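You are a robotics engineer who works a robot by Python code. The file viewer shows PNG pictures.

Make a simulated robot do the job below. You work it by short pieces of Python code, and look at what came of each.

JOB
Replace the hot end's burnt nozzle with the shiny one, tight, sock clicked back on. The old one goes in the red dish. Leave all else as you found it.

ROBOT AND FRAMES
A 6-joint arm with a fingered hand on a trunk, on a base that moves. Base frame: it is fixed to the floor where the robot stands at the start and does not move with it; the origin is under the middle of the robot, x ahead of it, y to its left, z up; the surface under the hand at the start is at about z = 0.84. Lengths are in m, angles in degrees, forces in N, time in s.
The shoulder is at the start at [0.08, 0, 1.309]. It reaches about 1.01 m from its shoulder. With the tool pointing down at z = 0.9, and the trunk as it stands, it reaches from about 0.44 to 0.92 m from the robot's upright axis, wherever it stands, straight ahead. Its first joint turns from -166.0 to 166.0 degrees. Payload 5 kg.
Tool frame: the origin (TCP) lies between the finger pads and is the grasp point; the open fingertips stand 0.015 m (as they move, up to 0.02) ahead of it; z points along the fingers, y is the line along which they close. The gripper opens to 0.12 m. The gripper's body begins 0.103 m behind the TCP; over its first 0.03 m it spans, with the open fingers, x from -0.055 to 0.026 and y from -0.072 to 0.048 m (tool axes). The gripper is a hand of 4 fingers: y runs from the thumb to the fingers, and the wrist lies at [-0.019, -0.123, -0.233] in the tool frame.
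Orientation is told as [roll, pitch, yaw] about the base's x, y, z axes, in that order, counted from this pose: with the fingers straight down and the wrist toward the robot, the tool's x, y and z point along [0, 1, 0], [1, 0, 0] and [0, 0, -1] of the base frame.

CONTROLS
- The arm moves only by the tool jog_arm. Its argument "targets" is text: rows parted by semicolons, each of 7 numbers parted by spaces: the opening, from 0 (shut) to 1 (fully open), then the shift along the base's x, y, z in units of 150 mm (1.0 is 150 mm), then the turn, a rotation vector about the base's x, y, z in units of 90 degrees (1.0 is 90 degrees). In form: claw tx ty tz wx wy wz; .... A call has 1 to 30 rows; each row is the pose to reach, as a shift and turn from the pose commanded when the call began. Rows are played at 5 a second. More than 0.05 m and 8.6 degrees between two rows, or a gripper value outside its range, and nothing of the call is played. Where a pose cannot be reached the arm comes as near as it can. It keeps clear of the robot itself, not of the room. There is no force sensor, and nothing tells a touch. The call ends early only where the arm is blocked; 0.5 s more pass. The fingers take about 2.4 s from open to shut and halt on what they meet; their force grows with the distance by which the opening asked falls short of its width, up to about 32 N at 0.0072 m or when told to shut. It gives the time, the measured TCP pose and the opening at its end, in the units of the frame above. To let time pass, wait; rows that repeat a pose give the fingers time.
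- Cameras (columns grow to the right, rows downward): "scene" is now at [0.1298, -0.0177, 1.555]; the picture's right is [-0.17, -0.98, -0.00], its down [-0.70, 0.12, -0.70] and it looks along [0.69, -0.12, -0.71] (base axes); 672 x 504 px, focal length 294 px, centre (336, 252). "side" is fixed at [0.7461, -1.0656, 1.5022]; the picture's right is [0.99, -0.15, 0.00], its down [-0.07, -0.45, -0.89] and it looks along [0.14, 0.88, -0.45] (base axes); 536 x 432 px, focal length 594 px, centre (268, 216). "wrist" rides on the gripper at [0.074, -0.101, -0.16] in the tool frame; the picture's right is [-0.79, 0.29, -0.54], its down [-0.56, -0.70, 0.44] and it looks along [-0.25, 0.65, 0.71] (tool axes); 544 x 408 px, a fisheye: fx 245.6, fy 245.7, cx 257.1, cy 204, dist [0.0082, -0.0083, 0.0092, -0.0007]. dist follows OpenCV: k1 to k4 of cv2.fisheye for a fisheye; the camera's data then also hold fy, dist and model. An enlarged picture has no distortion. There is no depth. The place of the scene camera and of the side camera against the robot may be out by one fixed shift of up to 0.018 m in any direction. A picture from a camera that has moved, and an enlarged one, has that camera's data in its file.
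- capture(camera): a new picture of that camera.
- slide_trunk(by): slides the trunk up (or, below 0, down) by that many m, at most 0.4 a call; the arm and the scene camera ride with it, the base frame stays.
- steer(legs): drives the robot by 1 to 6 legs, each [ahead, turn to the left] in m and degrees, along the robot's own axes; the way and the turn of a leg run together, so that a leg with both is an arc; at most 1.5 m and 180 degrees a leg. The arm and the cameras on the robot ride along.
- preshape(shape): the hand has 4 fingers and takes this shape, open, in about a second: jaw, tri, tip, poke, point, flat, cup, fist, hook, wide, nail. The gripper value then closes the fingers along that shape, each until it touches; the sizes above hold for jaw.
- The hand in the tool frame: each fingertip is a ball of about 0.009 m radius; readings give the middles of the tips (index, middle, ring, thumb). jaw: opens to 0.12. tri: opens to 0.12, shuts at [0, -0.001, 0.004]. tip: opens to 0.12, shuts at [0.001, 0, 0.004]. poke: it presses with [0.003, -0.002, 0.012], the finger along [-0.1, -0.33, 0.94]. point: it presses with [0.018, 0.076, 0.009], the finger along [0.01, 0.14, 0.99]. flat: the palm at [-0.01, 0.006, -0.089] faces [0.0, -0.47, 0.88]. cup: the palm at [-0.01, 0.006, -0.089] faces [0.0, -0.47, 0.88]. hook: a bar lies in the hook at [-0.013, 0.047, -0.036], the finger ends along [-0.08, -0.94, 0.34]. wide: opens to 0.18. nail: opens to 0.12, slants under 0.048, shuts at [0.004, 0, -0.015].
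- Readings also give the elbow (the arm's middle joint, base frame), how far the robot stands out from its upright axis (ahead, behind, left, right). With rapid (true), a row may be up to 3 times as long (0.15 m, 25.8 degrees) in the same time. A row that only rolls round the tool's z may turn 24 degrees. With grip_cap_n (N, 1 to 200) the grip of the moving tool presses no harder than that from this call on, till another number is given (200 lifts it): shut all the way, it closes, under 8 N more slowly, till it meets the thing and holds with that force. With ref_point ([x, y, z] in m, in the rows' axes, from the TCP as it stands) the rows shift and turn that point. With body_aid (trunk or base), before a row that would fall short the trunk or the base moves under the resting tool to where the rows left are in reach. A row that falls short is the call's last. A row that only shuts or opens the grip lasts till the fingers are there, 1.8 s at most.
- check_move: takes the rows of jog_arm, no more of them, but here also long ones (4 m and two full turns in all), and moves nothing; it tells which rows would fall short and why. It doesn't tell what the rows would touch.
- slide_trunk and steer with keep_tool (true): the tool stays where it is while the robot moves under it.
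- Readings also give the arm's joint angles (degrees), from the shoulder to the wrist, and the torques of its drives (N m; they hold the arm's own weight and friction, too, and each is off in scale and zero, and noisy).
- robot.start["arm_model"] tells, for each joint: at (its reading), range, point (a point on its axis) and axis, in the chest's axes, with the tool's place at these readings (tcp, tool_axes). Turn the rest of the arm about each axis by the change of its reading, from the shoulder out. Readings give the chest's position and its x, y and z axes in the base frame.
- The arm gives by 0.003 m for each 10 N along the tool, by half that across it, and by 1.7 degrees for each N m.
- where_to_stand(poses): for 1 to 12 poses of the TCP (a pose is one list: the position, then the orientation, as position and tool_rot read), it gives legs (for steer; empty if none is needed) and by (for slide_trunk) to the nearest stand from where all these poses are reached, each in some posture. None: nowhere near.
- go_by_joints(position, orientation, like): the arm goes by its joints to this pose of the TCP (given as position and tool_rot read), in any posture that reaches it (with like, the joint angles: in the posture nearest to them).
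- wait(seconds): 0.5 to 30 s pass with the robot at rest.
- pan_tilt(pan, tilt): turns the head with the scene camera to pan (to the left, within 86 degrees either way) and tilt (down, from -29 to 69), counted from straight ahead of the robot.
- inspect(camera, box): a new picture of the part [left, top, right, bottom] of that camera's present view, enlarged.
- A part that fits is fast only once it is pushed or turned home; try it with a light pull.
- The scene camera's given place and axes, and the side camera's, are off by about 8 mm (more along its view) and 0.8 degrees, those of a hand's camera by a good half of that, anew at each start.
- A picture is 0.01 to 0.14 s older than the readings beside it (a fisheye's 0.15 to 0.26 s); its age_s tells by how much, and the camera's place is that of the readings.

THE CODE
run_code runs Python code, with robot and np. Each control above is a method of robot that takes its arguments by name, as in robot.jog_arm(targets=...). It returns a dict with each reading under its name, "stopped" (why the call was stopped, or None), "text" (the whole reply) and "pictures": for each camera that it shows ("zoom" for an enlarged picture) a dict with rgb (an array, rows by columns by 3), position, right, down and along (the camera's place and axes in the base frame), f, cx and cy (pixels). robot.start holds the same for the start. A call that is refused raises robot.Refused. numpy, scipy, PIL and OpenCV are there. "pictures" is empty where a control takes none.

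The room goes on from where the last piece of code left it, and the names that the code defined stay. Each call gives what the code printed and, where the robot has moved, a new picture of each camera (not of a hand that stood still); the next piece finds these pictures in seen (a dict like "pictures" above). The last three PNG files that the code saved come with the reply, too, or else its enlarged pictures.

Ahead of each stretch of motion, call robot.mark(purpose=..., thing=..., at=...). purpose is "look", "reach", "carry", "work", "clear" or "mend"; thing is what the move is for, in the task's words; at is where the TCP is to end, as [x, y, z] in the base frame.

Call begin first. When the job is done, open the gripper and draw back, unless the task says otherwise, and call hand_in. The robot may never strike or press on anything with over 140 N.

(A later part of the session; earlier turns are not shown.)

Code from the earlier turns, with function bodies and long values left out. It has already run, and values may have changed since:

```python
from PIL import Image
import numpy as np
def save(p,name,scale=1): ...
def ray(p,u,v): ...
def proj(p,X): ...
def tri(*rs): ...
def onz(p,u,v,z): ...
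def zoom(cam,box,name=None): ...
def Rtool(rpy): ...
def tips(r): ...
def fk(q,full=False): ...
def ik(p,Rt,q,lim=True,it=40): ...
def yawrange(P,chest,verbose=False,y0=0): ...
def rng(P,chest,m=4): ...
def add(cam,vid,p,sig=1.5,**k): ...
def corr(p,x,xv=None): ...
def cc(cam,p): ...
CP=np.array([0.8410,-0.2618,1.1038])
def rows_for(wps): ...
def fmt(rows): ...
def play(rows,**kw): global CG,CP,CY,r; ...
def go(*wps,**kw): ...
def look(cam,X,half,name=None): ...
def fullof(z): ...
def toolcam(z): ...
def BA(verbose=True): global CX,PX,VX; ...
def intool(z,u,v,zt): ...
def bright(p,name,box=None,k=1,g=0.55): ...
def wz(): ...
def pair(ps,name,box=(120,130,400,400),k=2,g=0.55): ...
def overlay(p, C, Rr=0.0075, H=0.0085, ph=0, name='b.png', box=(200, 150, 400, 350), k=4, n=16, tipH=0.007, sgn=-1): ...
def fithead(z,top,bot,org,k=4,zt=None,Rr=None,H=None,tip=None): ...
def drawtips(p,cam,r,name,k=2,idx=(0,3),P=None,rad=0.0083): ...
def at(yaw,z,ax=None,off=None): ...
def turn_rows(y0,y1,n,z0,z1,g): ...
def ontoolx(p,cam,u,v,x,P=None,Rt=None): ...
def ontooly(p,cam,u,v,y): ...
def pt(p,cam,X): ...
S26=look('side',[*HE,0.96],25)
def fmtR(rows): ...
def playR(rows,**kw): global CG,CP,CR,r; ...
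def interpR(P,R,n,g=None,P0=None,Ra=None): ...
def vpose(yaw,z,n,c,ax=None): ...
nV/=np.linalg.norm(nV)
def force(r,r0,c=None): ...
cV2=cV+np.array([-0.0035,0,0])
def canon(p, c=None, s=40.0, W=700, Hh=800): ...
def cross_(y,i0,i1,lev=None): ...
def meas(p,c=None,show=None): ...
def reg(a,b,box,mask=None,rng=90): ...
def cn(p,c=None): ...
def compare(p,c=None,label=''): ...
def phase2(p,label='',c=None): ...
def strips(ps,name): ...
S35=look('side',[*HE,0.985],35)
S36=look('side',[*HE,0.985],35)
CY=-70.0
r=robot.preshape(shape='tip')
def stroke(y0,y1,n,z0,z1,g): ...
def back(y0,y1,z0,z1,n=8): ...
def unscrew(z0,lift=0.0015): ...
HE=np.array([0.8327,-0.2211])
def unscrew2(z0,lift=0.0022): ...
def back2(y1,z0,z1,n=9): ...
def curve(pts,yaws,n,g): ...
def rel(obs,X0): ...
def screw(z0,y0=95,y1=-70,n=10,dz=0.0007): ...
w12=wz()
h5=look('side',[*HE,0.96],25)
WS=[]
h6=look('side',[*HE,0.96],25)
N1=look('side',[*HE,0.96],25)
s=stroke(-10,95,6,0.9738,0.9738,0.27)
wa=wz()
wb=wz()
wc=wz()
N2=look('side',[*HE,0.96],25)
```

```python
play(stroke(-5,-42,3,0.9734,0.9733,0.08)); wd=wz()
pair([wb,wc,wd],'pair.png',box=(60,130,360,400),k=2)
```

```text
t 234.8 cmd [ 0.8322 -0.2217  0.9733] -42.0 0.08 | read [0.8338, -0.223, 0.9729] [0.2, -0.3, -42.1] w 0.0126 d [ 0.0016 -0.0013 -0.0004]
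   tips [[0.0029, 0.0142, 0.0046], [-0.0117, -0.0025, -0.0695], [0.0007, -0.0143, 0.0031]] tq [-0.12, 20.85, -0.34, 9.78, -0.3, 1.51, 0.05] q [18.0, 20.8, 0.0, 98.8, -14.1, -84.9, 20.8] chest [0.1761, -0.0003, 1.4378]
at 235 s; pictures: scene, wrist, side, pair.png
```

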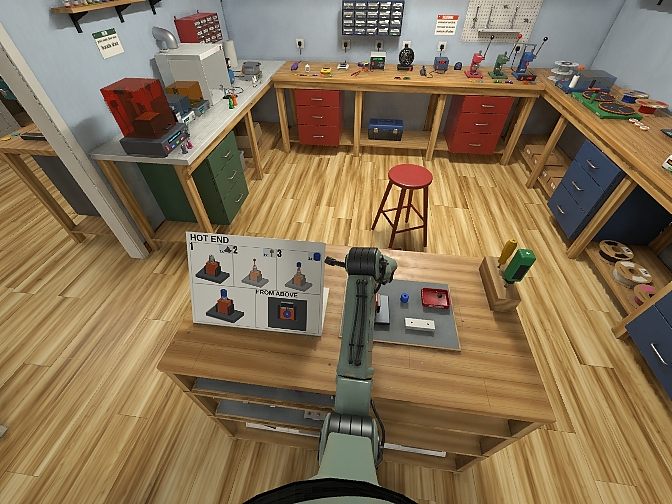

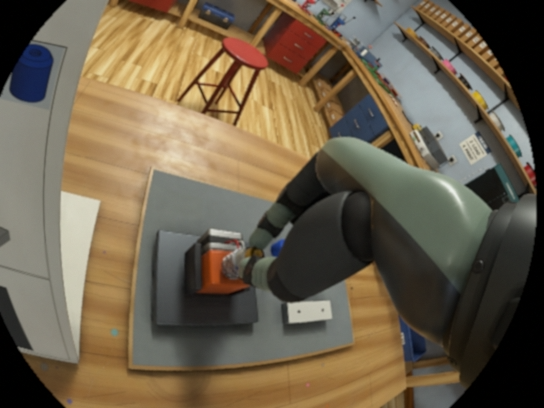

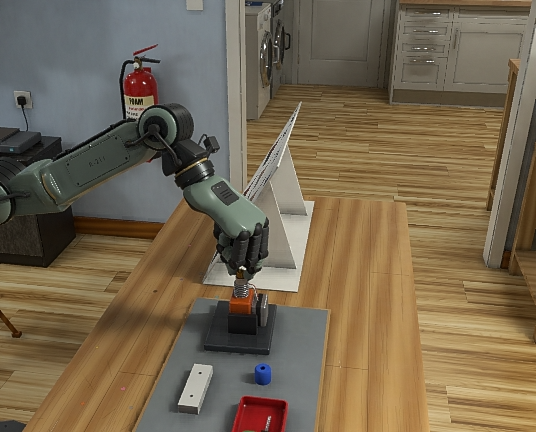

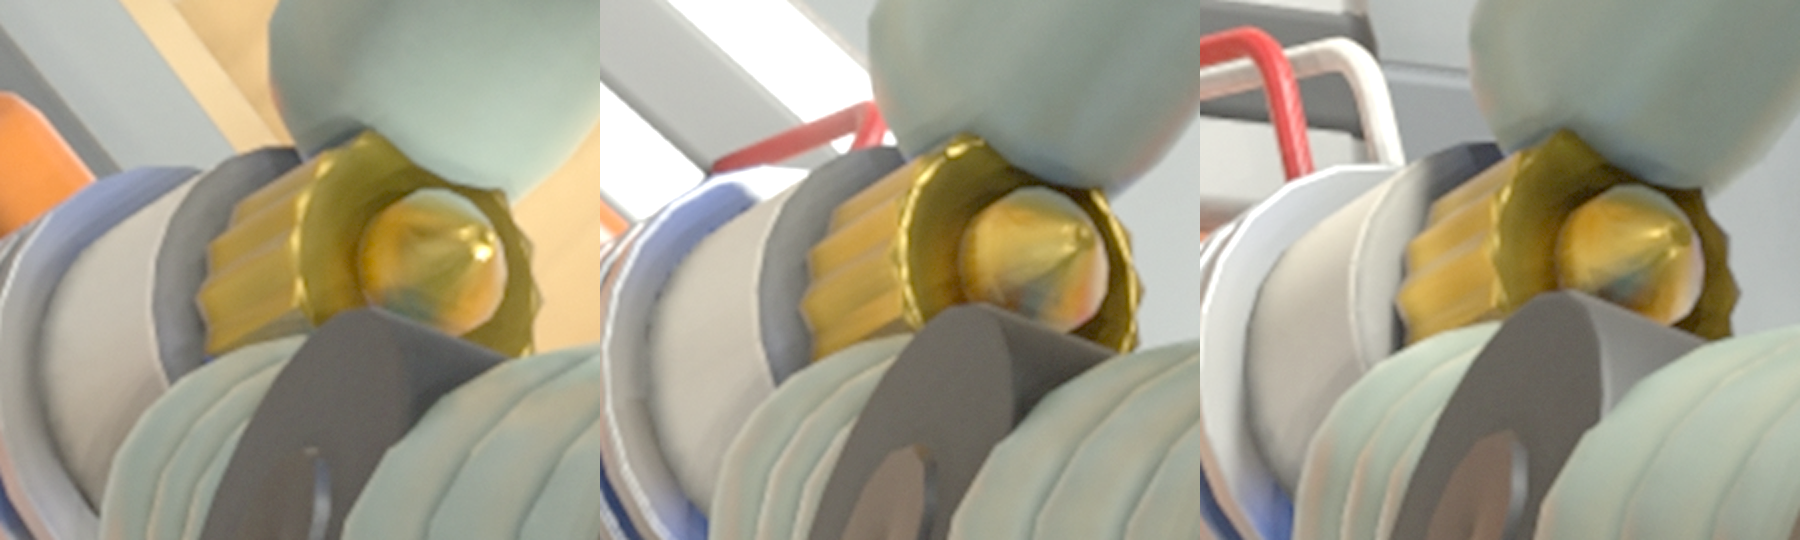

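```python
play(stroke(-42,-68,3,0.9733,0.9733,0.08)); we=wz()
pair([wc,wd,we],'pair.png',box=(60,130,360,400),k=2)
```

```text
t 235.8 cmd [ 0.832  -0.2214  0.9733] -68.0 0.08 | read [0.8339, -0.2228, 0.9726] [-0.1, -0.1, -68.1] w 0.0126 d [ 0.0019 -0.0014 -0.0007]
   tips [[0.0029, 0.0142, 0.0046], [-0.0117, -0.0025, -0.0695], [0.0007, -0.0143, 0.0031]] tq [0.94, 21.91, -0.22, 10.07, -0.95, 0.8, 0.13] q [12.5, 24.7, 0.0, 92.5, -29.9, -93.6, 47.3] chest [0.1761, 0.0, 1.4378]
at 236 s; pictures: scene, wrist, side, pair.png
```

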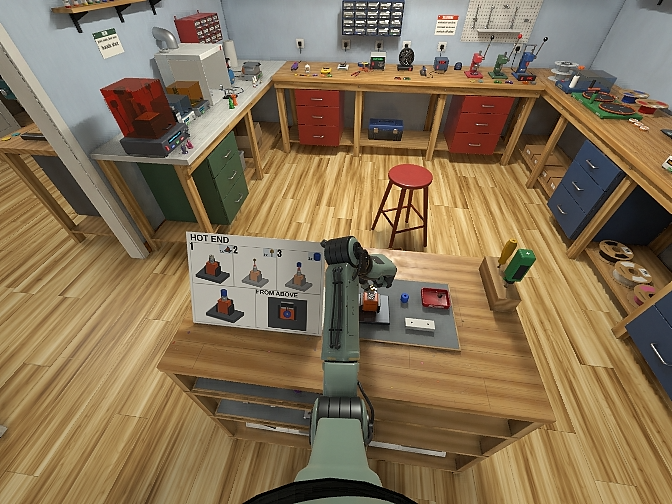

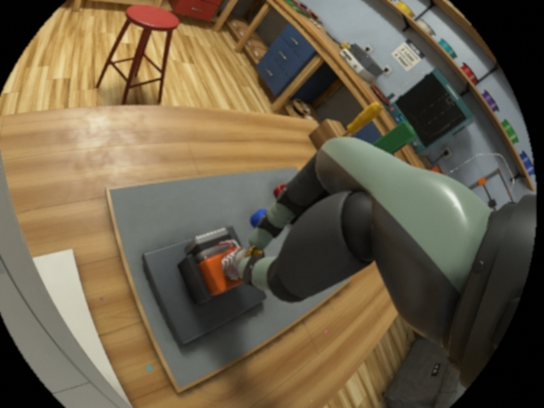

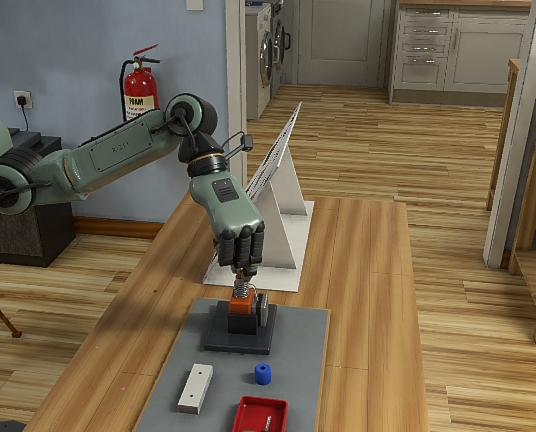

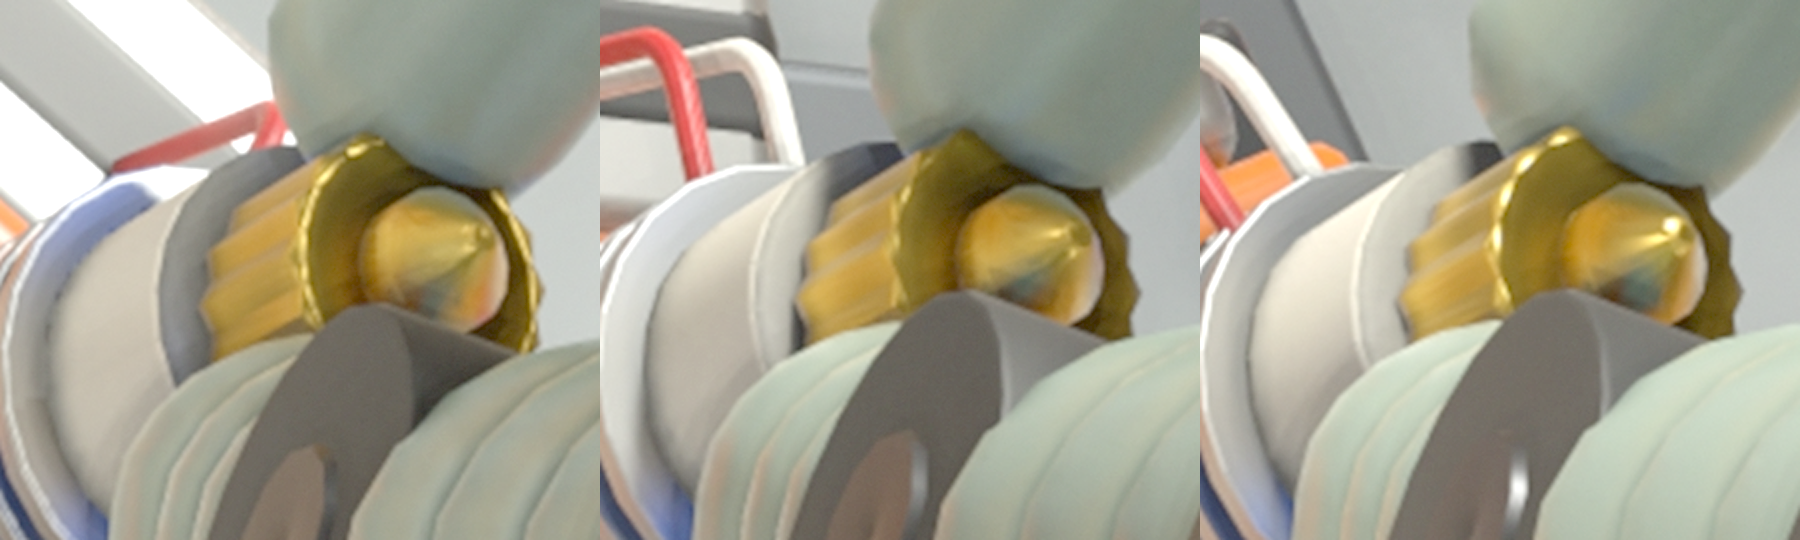

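```python
robot.mark(purpose="work",thing="shiny nozzle",at=[*HE,0.9735])
play(back2(30,0.9733,0.9735,n=6))
play([(0.08,CP.copy(),CY),(0.08,CP.copy(),CY)],grip_cap_n=10); wf=wz()
N3=look('side',[*HE,0.96],25); compare(N3,None,'N3')
play(stroke(30,0,3,0.9735,0.9734,0.08)); wg=wz()
N4=look('side',[*HE,0.96],25); compare(N4,None,'N4')
pair([wf,wg],'pair.png',box=(60,130,360,400),k=2)
strips([S26,N3,N4],'s1.png')
```

```text
t 238.9 cmd [ 0.8331 -0.2218  0.9735] 30.0 0.22 | read [0.8344, -0.2233, 0.9729] [-0.2, -0.2, 30.0] w 0.0291 d [ 0.0013 -0.0015 -0.0006]
   tips [[0.0011, 0.025, 0.0051], [-0.0108, -0.0041, -0.0563], [-0.0003, -0.0255, 0.0032]] tq [0.52, 23.8, -0.38, 9.99, 1.33, 0.66, 0.22] q [32.0, 30.2, 0.0, 83.3, 32.2, -93.1, -54.4] chest [0.1759, -0.0003, 1.4378]
t 240.4 cmd [ 0.8331 -0.2218  0.9735] 30.0 0.08 | read [0.8347, -0.2232, 0.9728] [0.0, -0.3, 29.9] w 0.0124 d [ 0.0016 -0.0014 -0.0007]
   tips [[0.0021, 0.0128, 0.0044], [-0.012, -0.0046, -0.0598], [0.0, -0.0144, 0.003]] tq [0.84, 21.98, -0.61, 10.21, 1.31, 0.78, 0.23] q [32.0, 30.2, 0.0, 83.3, 32.3, -93.1, -54.2] chest [0.1762, -0.0003, 1.4378]
N3 fins [-19.7  -4.    0.8] cone [-19.4  -8.2   0.7] rise mm 0.123 phase -11.1 amp 4.7
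t 241.7 cmd [ 0.8327 -0.2219  0.9734] 0.0 0.08 | read [0.8347, -0.2234, 0.9731] [-0.1, 0.1, 0.0] w 0.012 d [ 0.002  -0.0015 -0.0003]
   tips [[0.0023, 0.0138, 0.0042], [-0.0109, -0.0036, -0.0688], [-0.0003, -0.0161, 0.0029]] tq [1.19, 20.92, 0.06, 10.81, 0.48, 1.47, 0.21] q [27.9, 23.4, 0.0, 94.9, 16.3, -84.8, -24.5] chest [0.176, -0.0001, 1.4378]
N4 fins [-19.2  -3.5   0.9] cone [-19.5  -4.9   0.8] rise mm 0.042 phase -7.2 amp 9.3
at 242 s; pictures: scene, wrist, side, pair.png, s1.png
```

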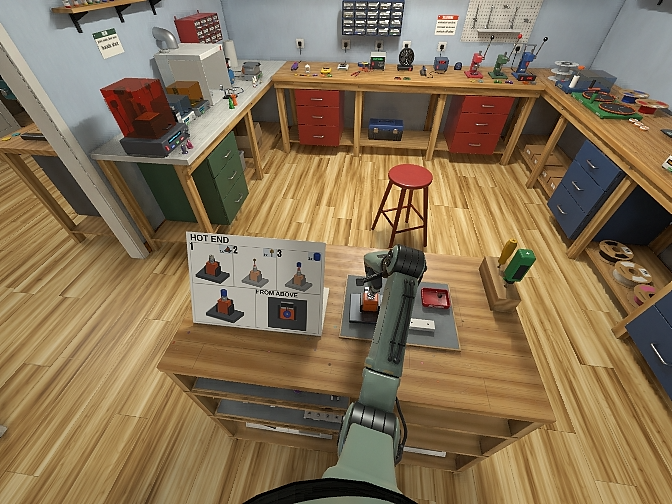

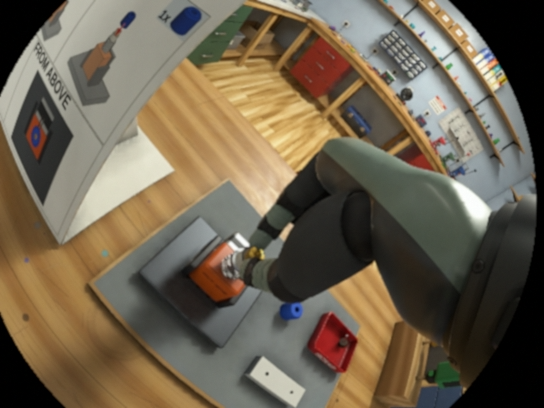

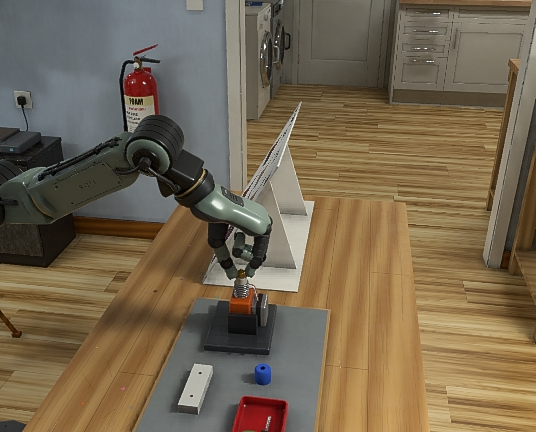

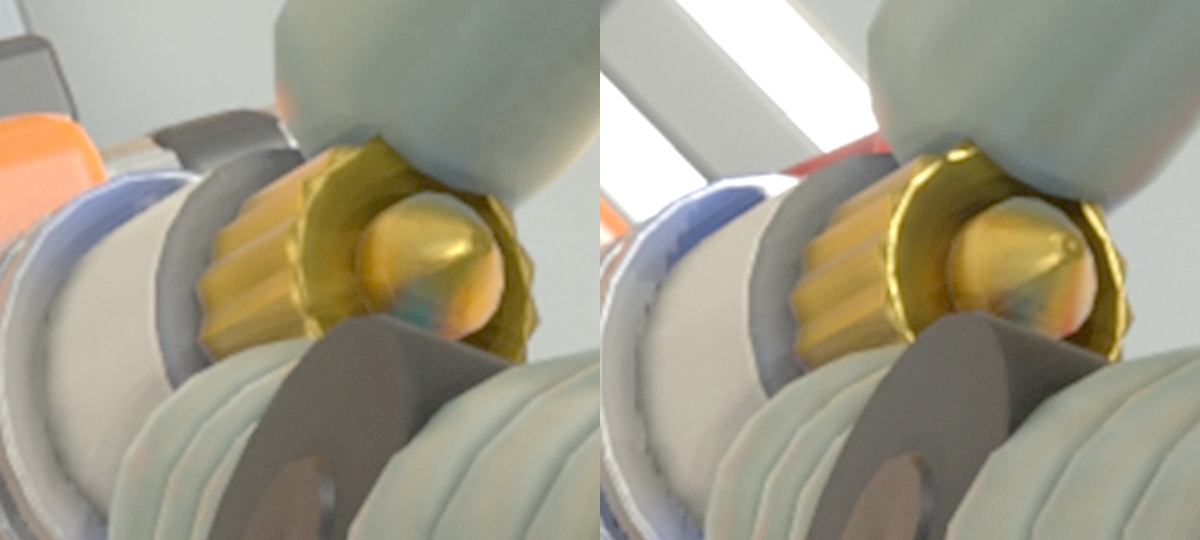

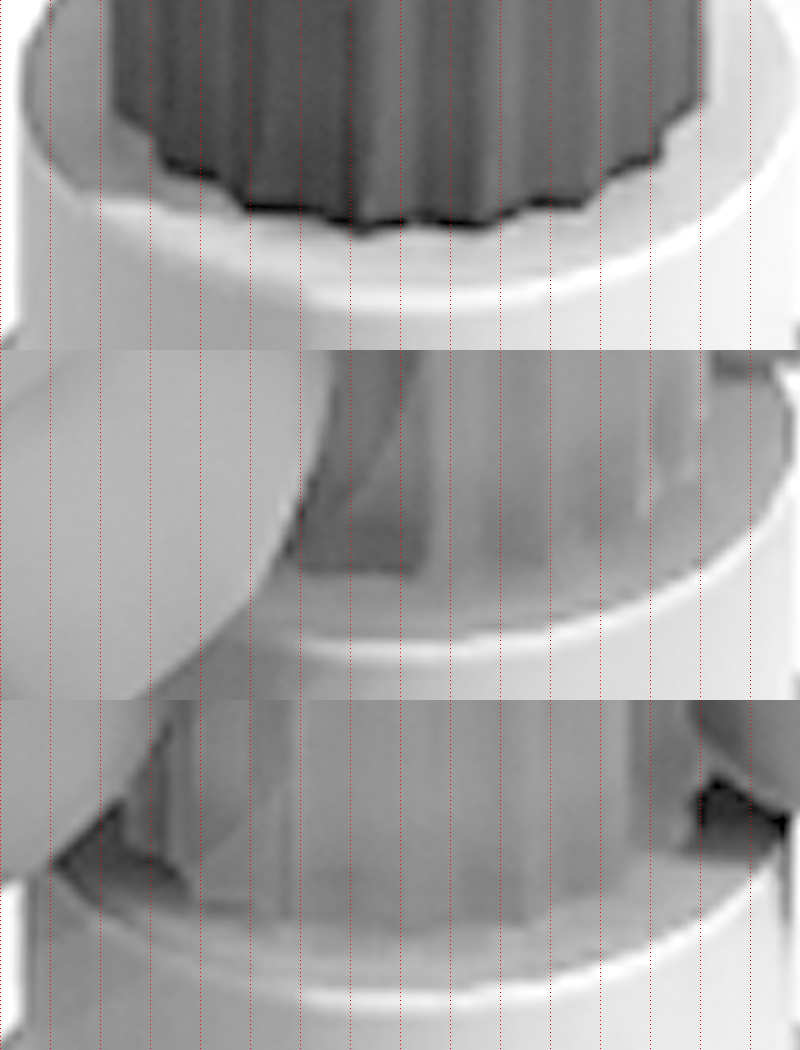

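```python
play(stroke(0,-16,2,0.9734,0.9734,0.08)); wh=wz()
N5=look('side',[*HE,0.96],25); compare(N5,None,'N5')
pair([wf,wg,wh],'pair.png',box=(60,130,360,400),k=2)
pair([N2,N4,N5],'s1.png',box=(190,100,360,260),k=3,g=0.8)
```

```text
t 242.6 cmd [ 0.8325 -0.2219  0.9734] -16.0 0.08 | read [0.8347, -0.2228, 0.973] [0.3, -0.1, -16.1] w 0.0104 d [ 0.0022 -0.0009 -0.0004]
   tips [[0.0024, 0.0127, 0.0053], [-0.0109, -0.0036, -0.0688], [-0.0009, -0.0155, 0.0026]] tq [1.8, 19.36, -0.45, 10.56, -0.23, 1.24, 0.07] q [24.5, 21.3, 0.0, 98.2, 5.2, -82.8, -7.2] chest [0.176, 0.0, 1.4378]
N5 fins [-20.1  -3.1   0.9] cone [-21.1  -3.7   0.9] rise mm 0.019 phase -9.9 amp 10.7
at 243 s; pictures: scene, wrist, side, pair.png, s1.png
```

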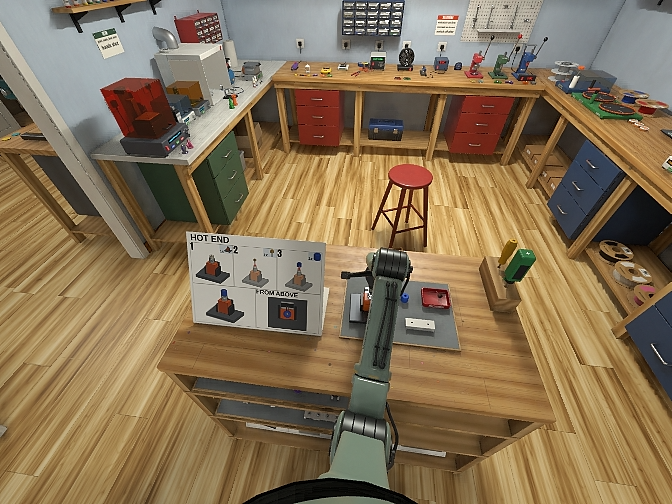

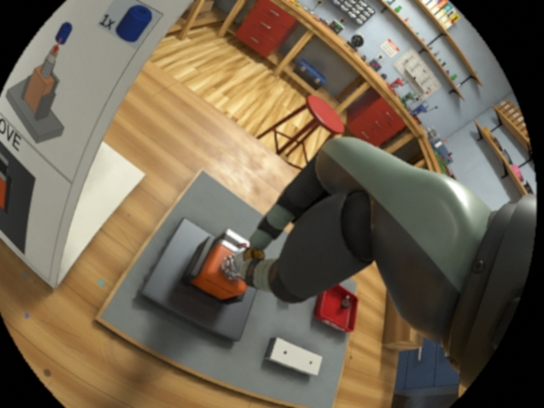

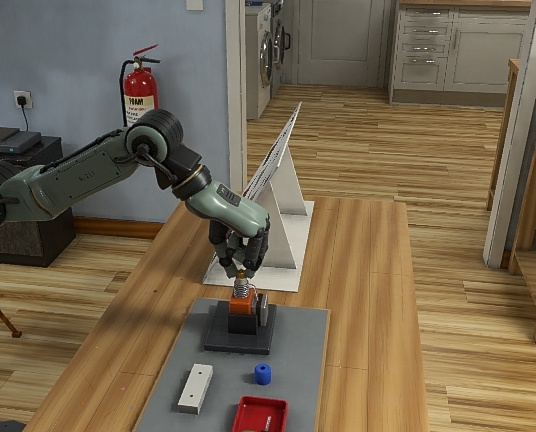

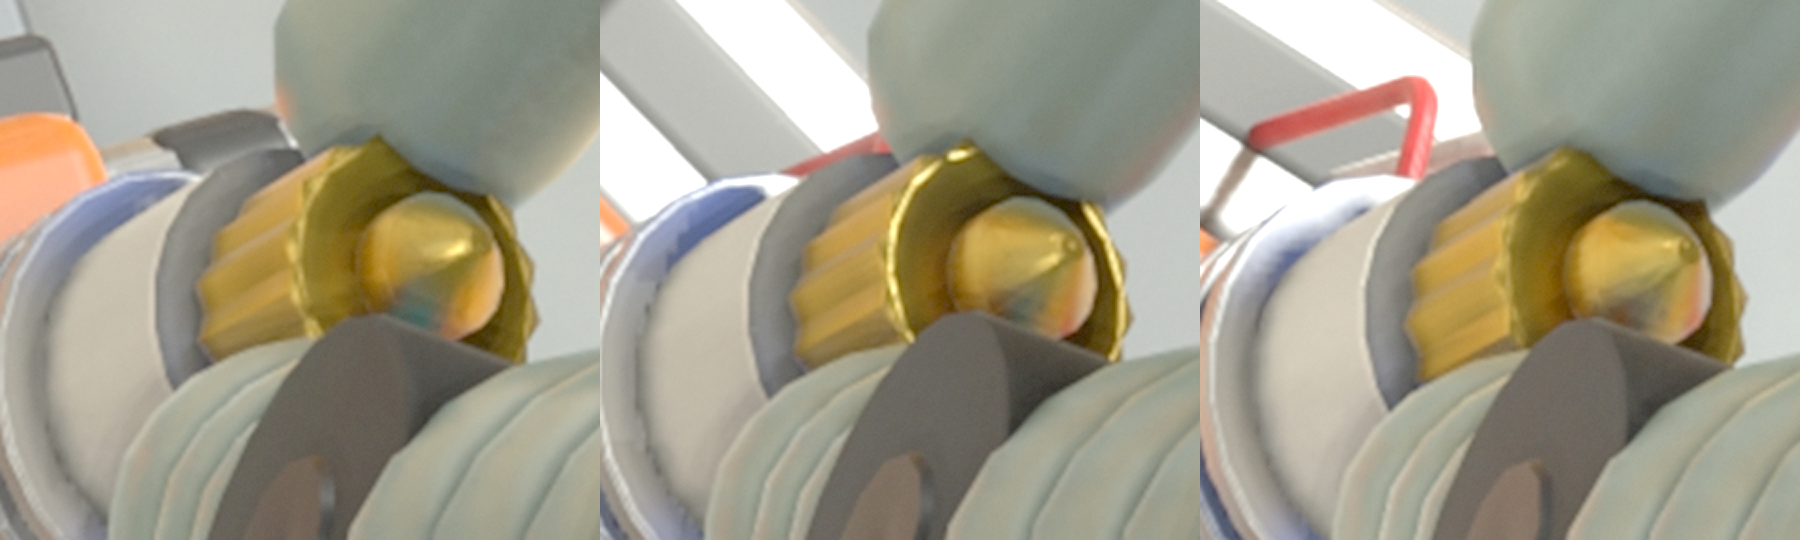

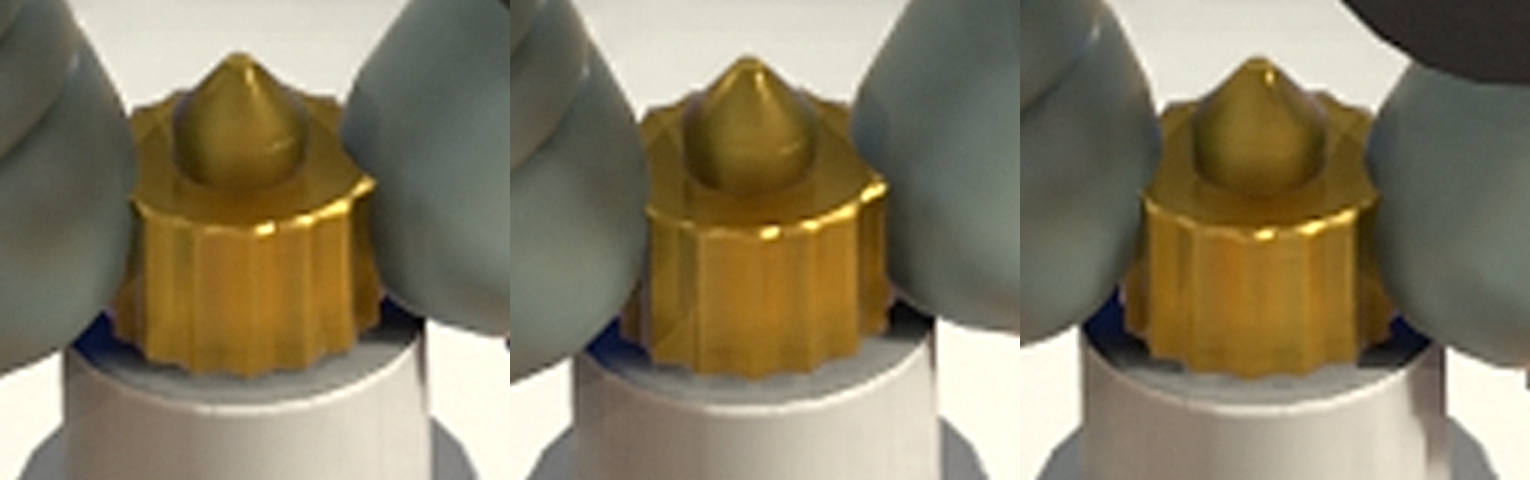

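```python
import linecache
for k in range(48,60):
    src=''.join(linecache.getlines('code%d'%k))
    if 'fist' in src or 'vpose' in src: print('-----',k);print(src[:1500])
Image.fromarray(np.hstack([bright(p,None,None,1,0.6) for p in (S35,S36)])).save('a.png')
```

```text
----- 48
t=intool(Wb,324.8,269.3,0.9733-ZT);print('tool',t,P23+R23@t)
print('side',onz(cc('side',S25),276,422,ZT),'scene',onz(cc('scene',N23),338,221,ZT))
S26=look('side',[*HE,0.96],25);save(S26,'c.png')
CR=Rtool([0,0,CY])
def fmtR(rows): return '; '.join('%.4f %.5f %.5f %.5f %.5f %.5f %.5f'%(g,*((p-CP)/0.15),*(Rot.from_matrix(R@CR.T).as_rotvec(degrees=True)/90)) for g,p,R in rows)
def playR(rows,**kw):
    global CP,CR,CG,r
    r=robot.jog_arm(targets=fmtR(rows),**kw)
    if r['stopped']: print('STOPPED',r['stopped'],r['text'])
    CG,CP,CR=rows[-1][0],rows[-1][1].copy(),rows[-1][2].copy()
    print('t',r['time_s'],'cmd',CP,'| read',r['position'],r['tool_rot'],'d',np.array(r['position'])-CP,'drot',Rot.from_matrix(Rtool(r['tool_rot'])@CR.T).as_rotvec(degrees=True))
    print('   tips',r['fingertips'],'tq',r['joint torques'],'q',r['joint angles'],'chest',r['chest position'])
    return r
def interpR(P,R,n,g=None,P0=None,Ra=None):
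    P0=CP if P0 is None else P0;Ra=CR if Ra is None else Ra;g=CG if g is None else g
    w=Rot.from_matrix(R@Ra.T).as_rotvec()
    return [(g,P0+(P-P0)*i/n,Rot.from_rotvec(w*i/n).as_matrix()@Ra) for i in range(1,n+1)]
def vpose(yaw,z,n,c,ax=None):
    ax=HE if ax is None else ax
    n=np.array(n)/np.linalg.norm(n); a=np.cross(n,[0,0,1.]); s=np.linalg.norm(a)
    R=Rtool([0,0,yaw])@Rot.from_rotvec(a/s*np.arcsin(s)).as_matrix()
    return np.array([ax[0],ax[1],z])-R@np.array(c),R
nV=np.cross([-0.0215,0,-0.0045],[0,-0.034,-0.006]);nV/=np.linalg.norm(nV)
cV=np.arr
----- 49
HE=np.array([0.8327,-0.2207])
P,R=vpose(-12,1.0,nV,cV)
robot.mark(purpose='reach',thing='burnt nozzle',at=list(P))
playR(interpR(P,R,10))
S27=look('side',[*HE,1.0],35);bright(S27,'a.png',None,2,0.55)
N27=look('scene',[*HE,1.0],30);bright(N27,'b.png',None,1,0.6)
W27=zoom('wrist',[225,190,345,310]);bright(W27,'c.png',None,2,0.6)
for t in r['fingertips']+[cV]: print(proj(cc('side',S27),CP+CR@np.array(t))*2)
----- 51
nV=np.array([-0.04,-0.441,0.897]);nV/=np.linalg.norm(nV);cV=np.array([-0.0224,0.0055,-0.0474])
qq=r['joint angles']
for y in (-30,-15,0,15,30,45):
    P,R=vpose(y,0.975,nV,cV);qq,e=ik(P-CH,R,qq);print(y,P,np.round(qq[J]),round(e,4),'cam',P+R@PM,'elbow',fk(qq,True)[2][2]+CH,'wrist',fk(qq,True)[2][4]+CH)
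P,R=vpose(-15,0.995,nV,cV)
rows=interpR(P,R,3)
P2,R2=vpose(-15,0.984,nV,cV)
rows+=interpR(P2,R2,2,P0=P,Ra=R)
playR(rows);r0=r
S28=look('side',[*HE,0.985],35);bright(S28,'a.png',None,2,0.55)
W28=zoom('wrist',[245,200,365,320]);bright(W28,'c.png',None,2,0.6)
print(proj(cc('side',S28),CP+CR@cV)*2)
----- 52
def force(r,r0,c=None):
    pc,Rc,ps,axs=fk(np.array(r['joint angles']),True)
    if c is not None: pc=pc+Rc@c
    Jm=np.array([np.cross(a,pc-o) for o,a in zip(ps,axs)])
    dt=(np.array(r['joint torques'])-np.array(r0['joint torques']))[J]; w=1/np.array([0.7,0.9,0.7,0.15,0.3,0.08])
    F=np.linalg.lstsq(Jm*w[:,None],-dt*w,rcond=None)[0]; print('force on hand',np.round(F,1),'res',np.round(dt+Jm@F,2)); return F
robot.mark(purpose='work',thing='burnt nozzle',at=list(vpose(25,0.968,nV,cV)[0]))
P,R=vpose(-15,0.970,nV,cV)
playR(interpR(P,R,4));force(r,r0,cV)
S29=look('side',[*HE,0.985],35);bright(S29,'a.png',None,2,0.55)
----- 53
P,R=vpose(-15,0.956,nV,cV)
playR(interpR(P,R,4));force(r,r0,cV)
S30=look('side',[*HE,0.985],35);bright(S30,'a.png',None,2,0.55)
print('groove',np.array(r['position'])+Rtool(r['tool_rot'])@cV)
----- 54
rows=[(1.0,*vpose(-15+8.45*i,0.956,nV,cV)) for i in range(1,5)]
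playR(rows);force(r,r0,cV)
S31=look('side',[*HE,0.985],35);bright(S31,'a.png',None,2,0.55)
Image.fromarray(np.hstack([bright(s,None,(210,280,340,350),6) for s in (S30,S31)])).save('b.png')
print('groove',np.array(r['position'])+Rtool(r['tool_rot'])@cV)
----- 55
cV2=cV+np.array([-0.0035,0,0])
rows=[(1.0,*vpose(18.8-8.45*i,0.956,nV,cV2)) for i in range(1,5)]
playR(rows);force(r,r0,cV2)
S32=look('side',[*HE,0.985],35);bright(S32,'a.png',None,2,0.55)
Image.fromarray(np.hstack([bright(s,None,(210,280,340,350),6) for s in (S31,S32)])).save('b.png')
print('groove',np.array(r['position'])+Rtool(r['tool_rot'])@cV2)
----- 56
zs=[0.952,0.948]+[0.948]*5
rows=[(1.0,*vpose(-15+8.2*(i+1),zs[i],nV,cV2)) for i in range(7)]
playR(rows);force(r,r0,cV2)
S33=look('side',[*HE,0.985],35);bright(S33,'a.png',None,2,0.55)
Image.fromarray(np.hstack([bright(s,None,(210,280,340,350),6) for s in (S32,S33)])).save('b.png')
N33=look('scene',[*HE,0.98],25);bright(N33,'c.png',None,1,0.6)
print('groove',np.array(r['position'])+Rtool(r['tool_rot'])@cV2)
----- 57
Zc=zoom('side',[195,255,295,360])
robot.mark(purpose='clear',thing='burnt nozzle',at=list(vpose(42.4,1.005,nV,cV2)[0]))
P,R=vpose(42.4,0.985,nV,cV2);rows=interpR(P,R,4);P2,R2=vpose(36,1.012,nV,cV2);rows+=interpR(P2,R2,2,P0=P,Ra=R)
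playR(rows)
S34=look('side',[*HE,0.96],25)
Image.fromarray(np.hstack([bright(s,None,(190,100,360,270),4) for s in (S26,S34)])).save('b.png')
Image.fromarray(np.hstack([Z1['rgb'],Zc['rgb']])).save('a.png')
at 243 s; pictures: a.png
```

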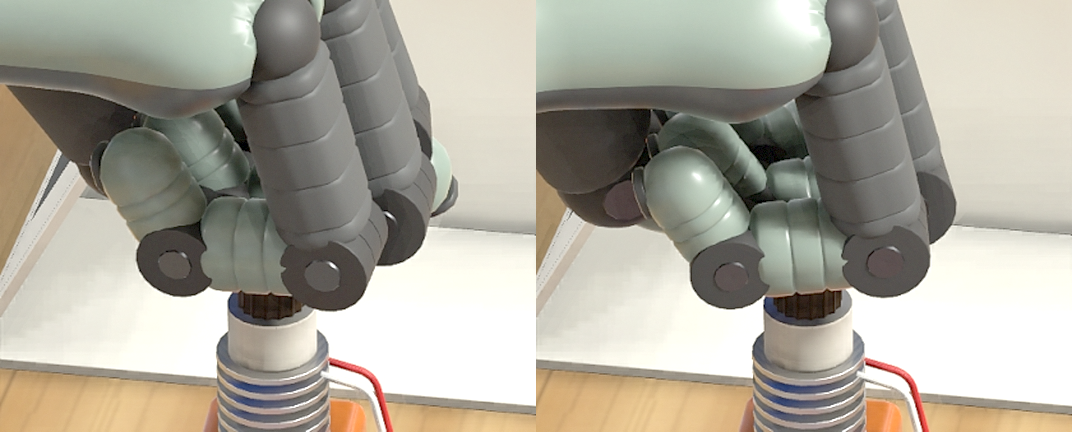

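```python
robot.mark(purpose="reach",thing="shiny nozzle",at=[*HE,1.012])
rows=[(0.27,CP.copy(),-16),(0.3,CP+[0,0,0.004],-12)]+[(0.3,at(y,z),y) for y,z in ((-4,0.987),(4,0.999),(12,1.008),(20,1.012))]
play(rows)
r=robot.preshape(shape='fist');CG=1.0;CR=Rtool([0,0,CY]);print(r['fingertips'],r['time_s'])
T0=look('side',[*HE,0.96],25);compare(T0,None,'T0')
T0z=look('side',[*HE,0.968],9)
Image.fromarray(np.hstack([bright(s,None,(190,100,360,270),4,0.8) for s in (S26,T0)])).save('b.png')
```

```text
t 245.2 cmd [ 0.833  -0.2219  1.012 ] 20 0.3 | read [0.8331, -0.2226, 1.0115] [-0.5, -0.3, 20.2] w 0.0372 d [ 0.0001 -0.0007 -0.0005]
   tips [[0.0008, 0.0276, 0.0047], [-0.0106, -0.0039, -0.0567], [-0.0002, -0.0279, 0.0018]] tq [0.67, 21.33, -0.43, 9.86, 1.22, 0.81, 0.21] q [31.1, 29.4, 0.0, 91.6, 28.0, -94.6, -42.4] chest [0.1762, -0.0006, 1.4378]
[[0.0077, -0.0069, -0.0639], [-0.0114, -0.008, -0.0659], [-0.0326, -0.0123, -0.0672], [0.0258, 0.025, -0.024]] 246.8
T0 fins [-19.8  -5.6   0.9] cone [-21.4  -6.3   0.6] rise mm 0.021 phase -4.9 amp 4.0
at 247 s; pictures: scene, wrist, side, b.png
```

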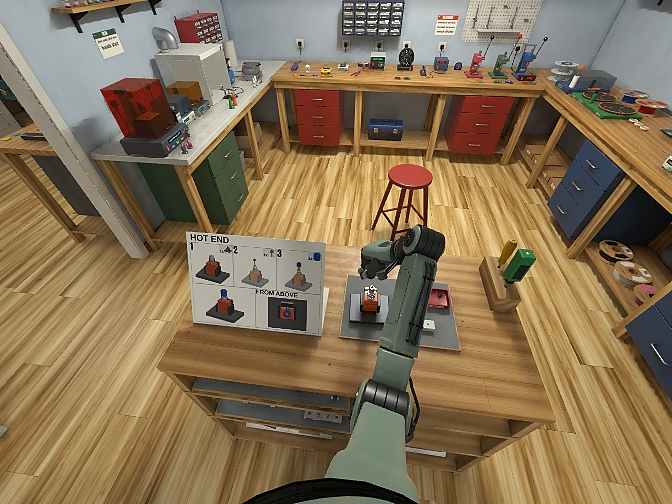

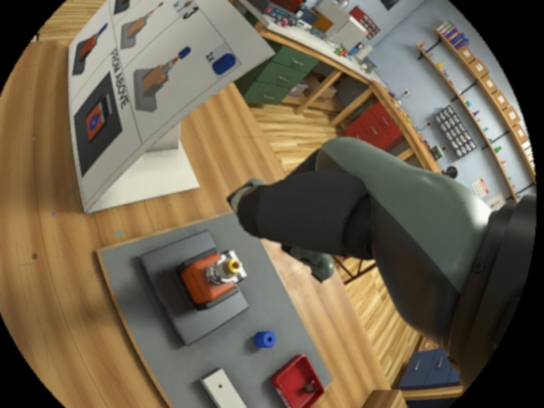

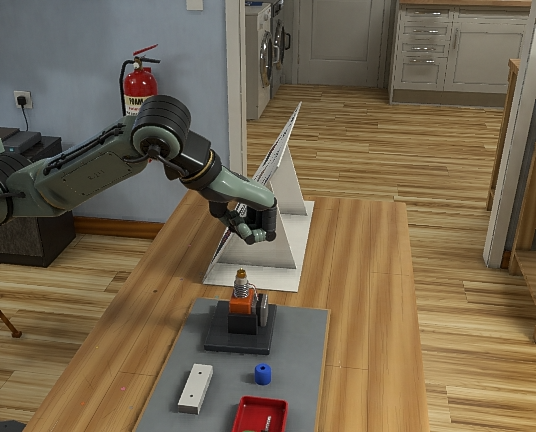

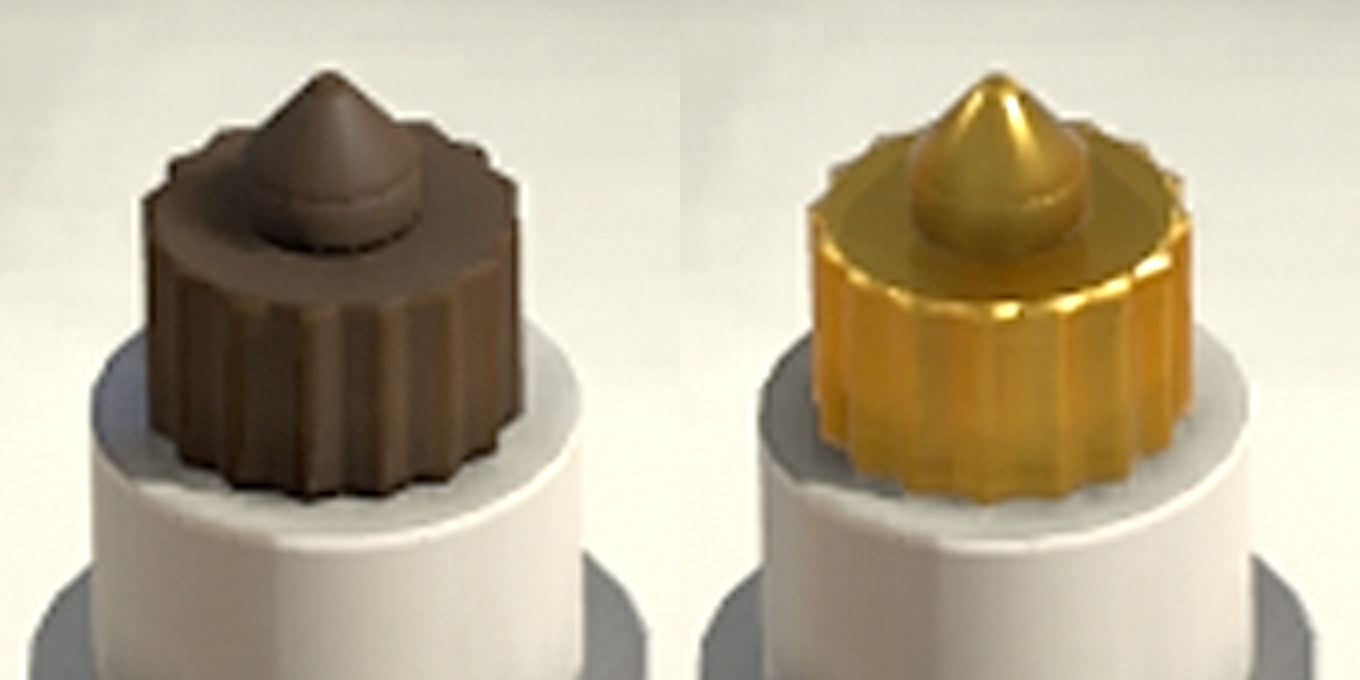

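```python
P,R=vpose(36,1.005,nV,cV2)
rows=interpR(P,R,5)
print('lowest groove',min((p+R_@cV2)[2] for g,p,R_ in rows))
robot.mark(purpose="reach",thing="shiny nozzle",at=list(vpose(36,0.985,nV,cV2)[0]))
rows+=[(1.0,*vpose(36,z,nV,cV2)) for z in (0.994,0.986)]
playR(rows);rb0=r
T1=look('side',[*HE,0.985],35)
robot.mark(purpose="work",thing="shiny nozzle",at=list(vpose(36,0.948,nV,cV2)[0]))
playR([(1.0,*vpose(36,z,nV,cV2)) for z in (0.978,0.968,0.957,0.948)]);force(r,rb0,cV2)
T2=look('side',[*HE,0.985],35);T2s=look('side',[*HE,0.96],25)
Image.fromarray(np.hstack([bright(p,None,None,1,0.6) for p in (T1,T2)])).save('a.png')
Image.fromarray(np.hstack([bright(s,None,(190,100,360,270),4,0.8) for s in (T0,T2s)])).save('b.png')
```

```text
lowest groove 1.005
t 248.6 cmd [ 0.8291 -0.1893  0.9421] | read [0.8313, -0.1878, 0.9412] [2.4, -26.3, 35.5] d [ 0.0022  0.0015 -0.0009] drot [-0.0297 -0.1954  0.0255]
   tips [[0.0082, -0.0057, -0.0674], [-0.0126, -0.0074, -0.0684], [-0.0321, -0.0121, -0.0729], [0.0252, 0.02, -0.022]] tq [0.31, 19.44, -1.24, 10.2, 1.85, 0.53, 0.29] q [38.8, 23.0, 0.0, 76.3, 61.2, -82.4, -73.0] chest [0.176, -0.0002, 1.4378]
t 249.8 cmd [ 0.8291 -0.1893  0.9041] | read [0.8321, -0.192, 0.9346] [-1.4, -25.9, 37.1] d [ 0.003  -0.0027  0.0305] drot [-3.017  -1.8927 -0.0421]
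   tips [[0.0082, -0.0057, -0.0674], [-0.0114, -0.005, -0.0707], [-0.0332, -0.0111, -0.0758], [0.0252, 0.02, -0.022]] tq [4.58, -11.44, -0.37, -11.13, -9.58, -1.51, 0.1] q [38.5, 22.8, 0.0, 75.3, 60.4, -80.1, -76.6] chest [0.1681, 0.0033, 1.4388]
force on hand [-0.1  8.  56.3] res [-0.35  0.26  0.74 -0.12 -0.42 -0.48]
at 250 s; pictures: scene, wrist, side, a.png, b.png
```

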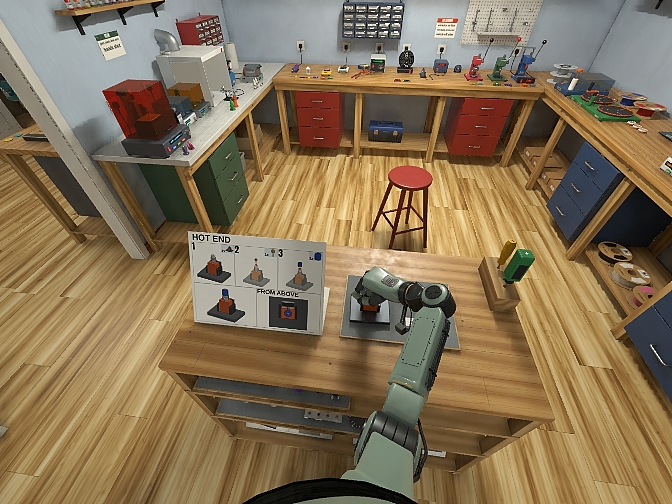

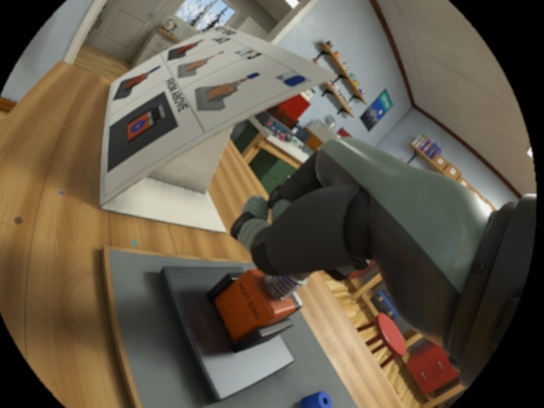

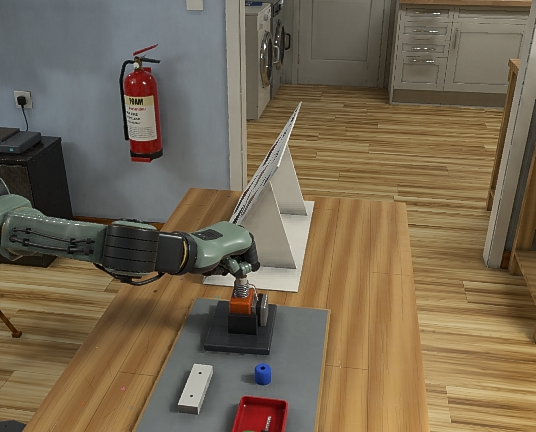

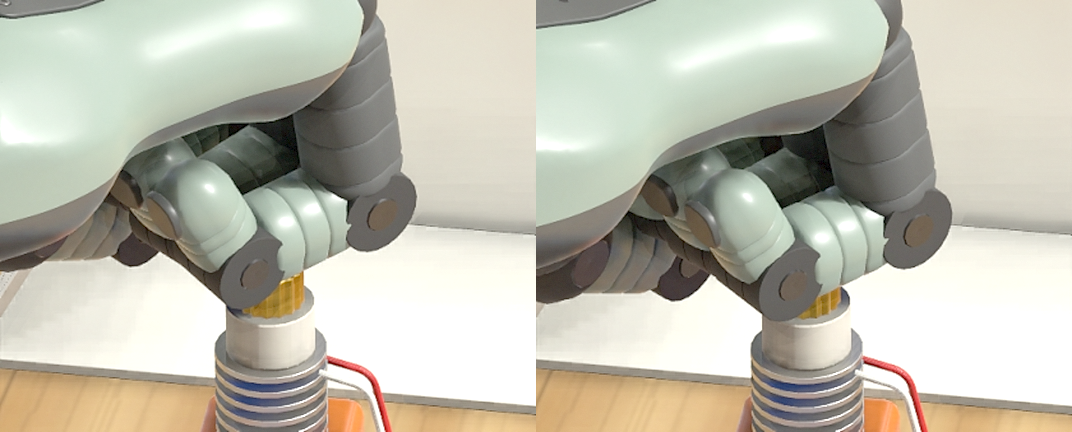

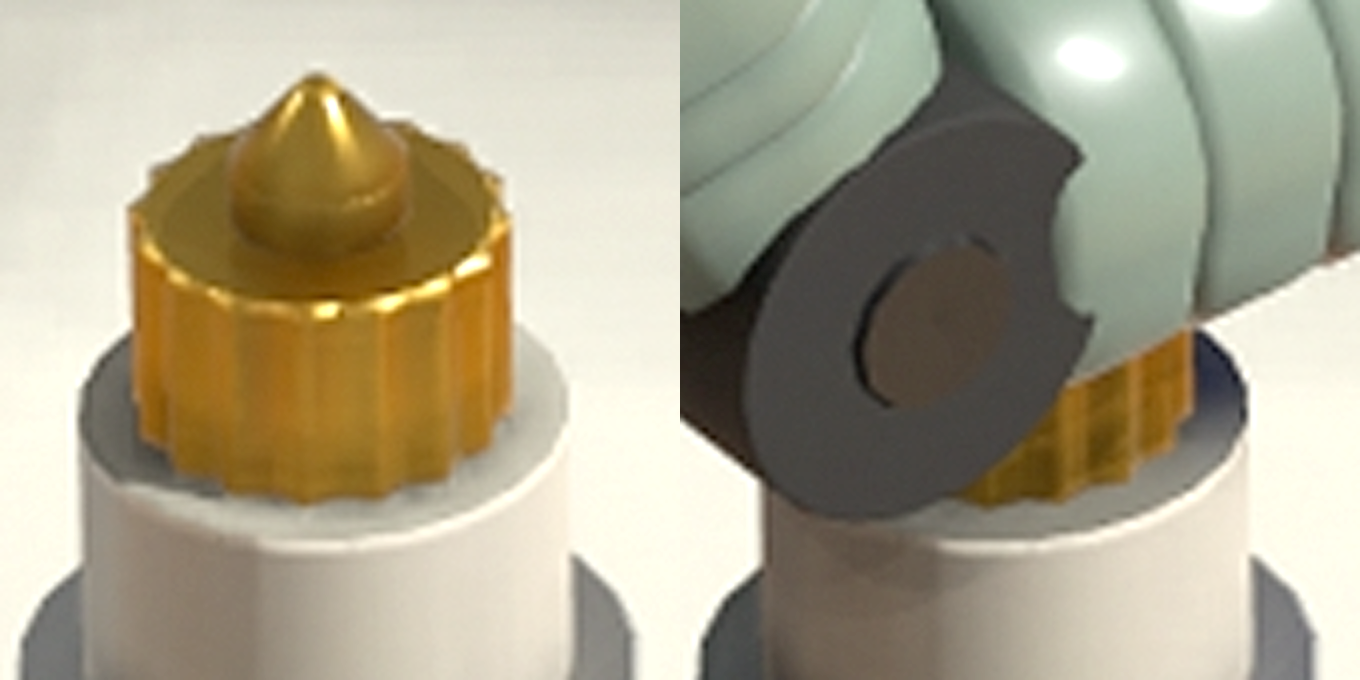

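```python
robot.mark(purpose="work",thing="shiny nozzle",at=list(vpose(-5,0.948,nV,cV2)[0]))
playR([(1.0,*vpose(36-8.2*(i+1),0.948,nV,cV2)) for i in range(2)]);force(r,rb0,cV2)
T3=look('side',[*HE,0.96],25)
def fl(ps,name):
    ims=[]
    for p in ps:
        im=bright(p,None,(190,170,360,250),5,0.8).copy()
        for x in range(0,850,50): im[::6,x]=(255,0,0)
        ims.append(im)
    Image.fromarray(np.vstack(ims)).save(name)
fl([T0,T2s,T3],'b.png')
```

```text
t 250.7 cmd [ 0.8382 -0.1896  0.9041] | read [0.8393, -0.1919, 0.936] [-1.3, -26.6, 20.7] d [ 0.0011 -0.0023  0.0319] drot [-3.0967 -1.5879 -0.0193]
   tips [[0.0082, -0.0057, -0.0674], [-0.0127, -0.0096, -0.07], [-0.0317, -0.0115, -0.0734], [0.0252, 0.02, -0.022]] tq [3.18, -11.29, -0.13, -13.97, -7.69, -3.38, 0.28] q [35.8, 15.2, 0.0, 86.5, 53.6, -66.1, -63.0] chest [0.168, 0.0038, 1.4384]
force on hand [-3.6  7.2 56. ] res [-0.48 -0.26  0.95 -0.11 -0.18 -0.27]
at 251 s; pictures: scene, wrist, side, b.png
```

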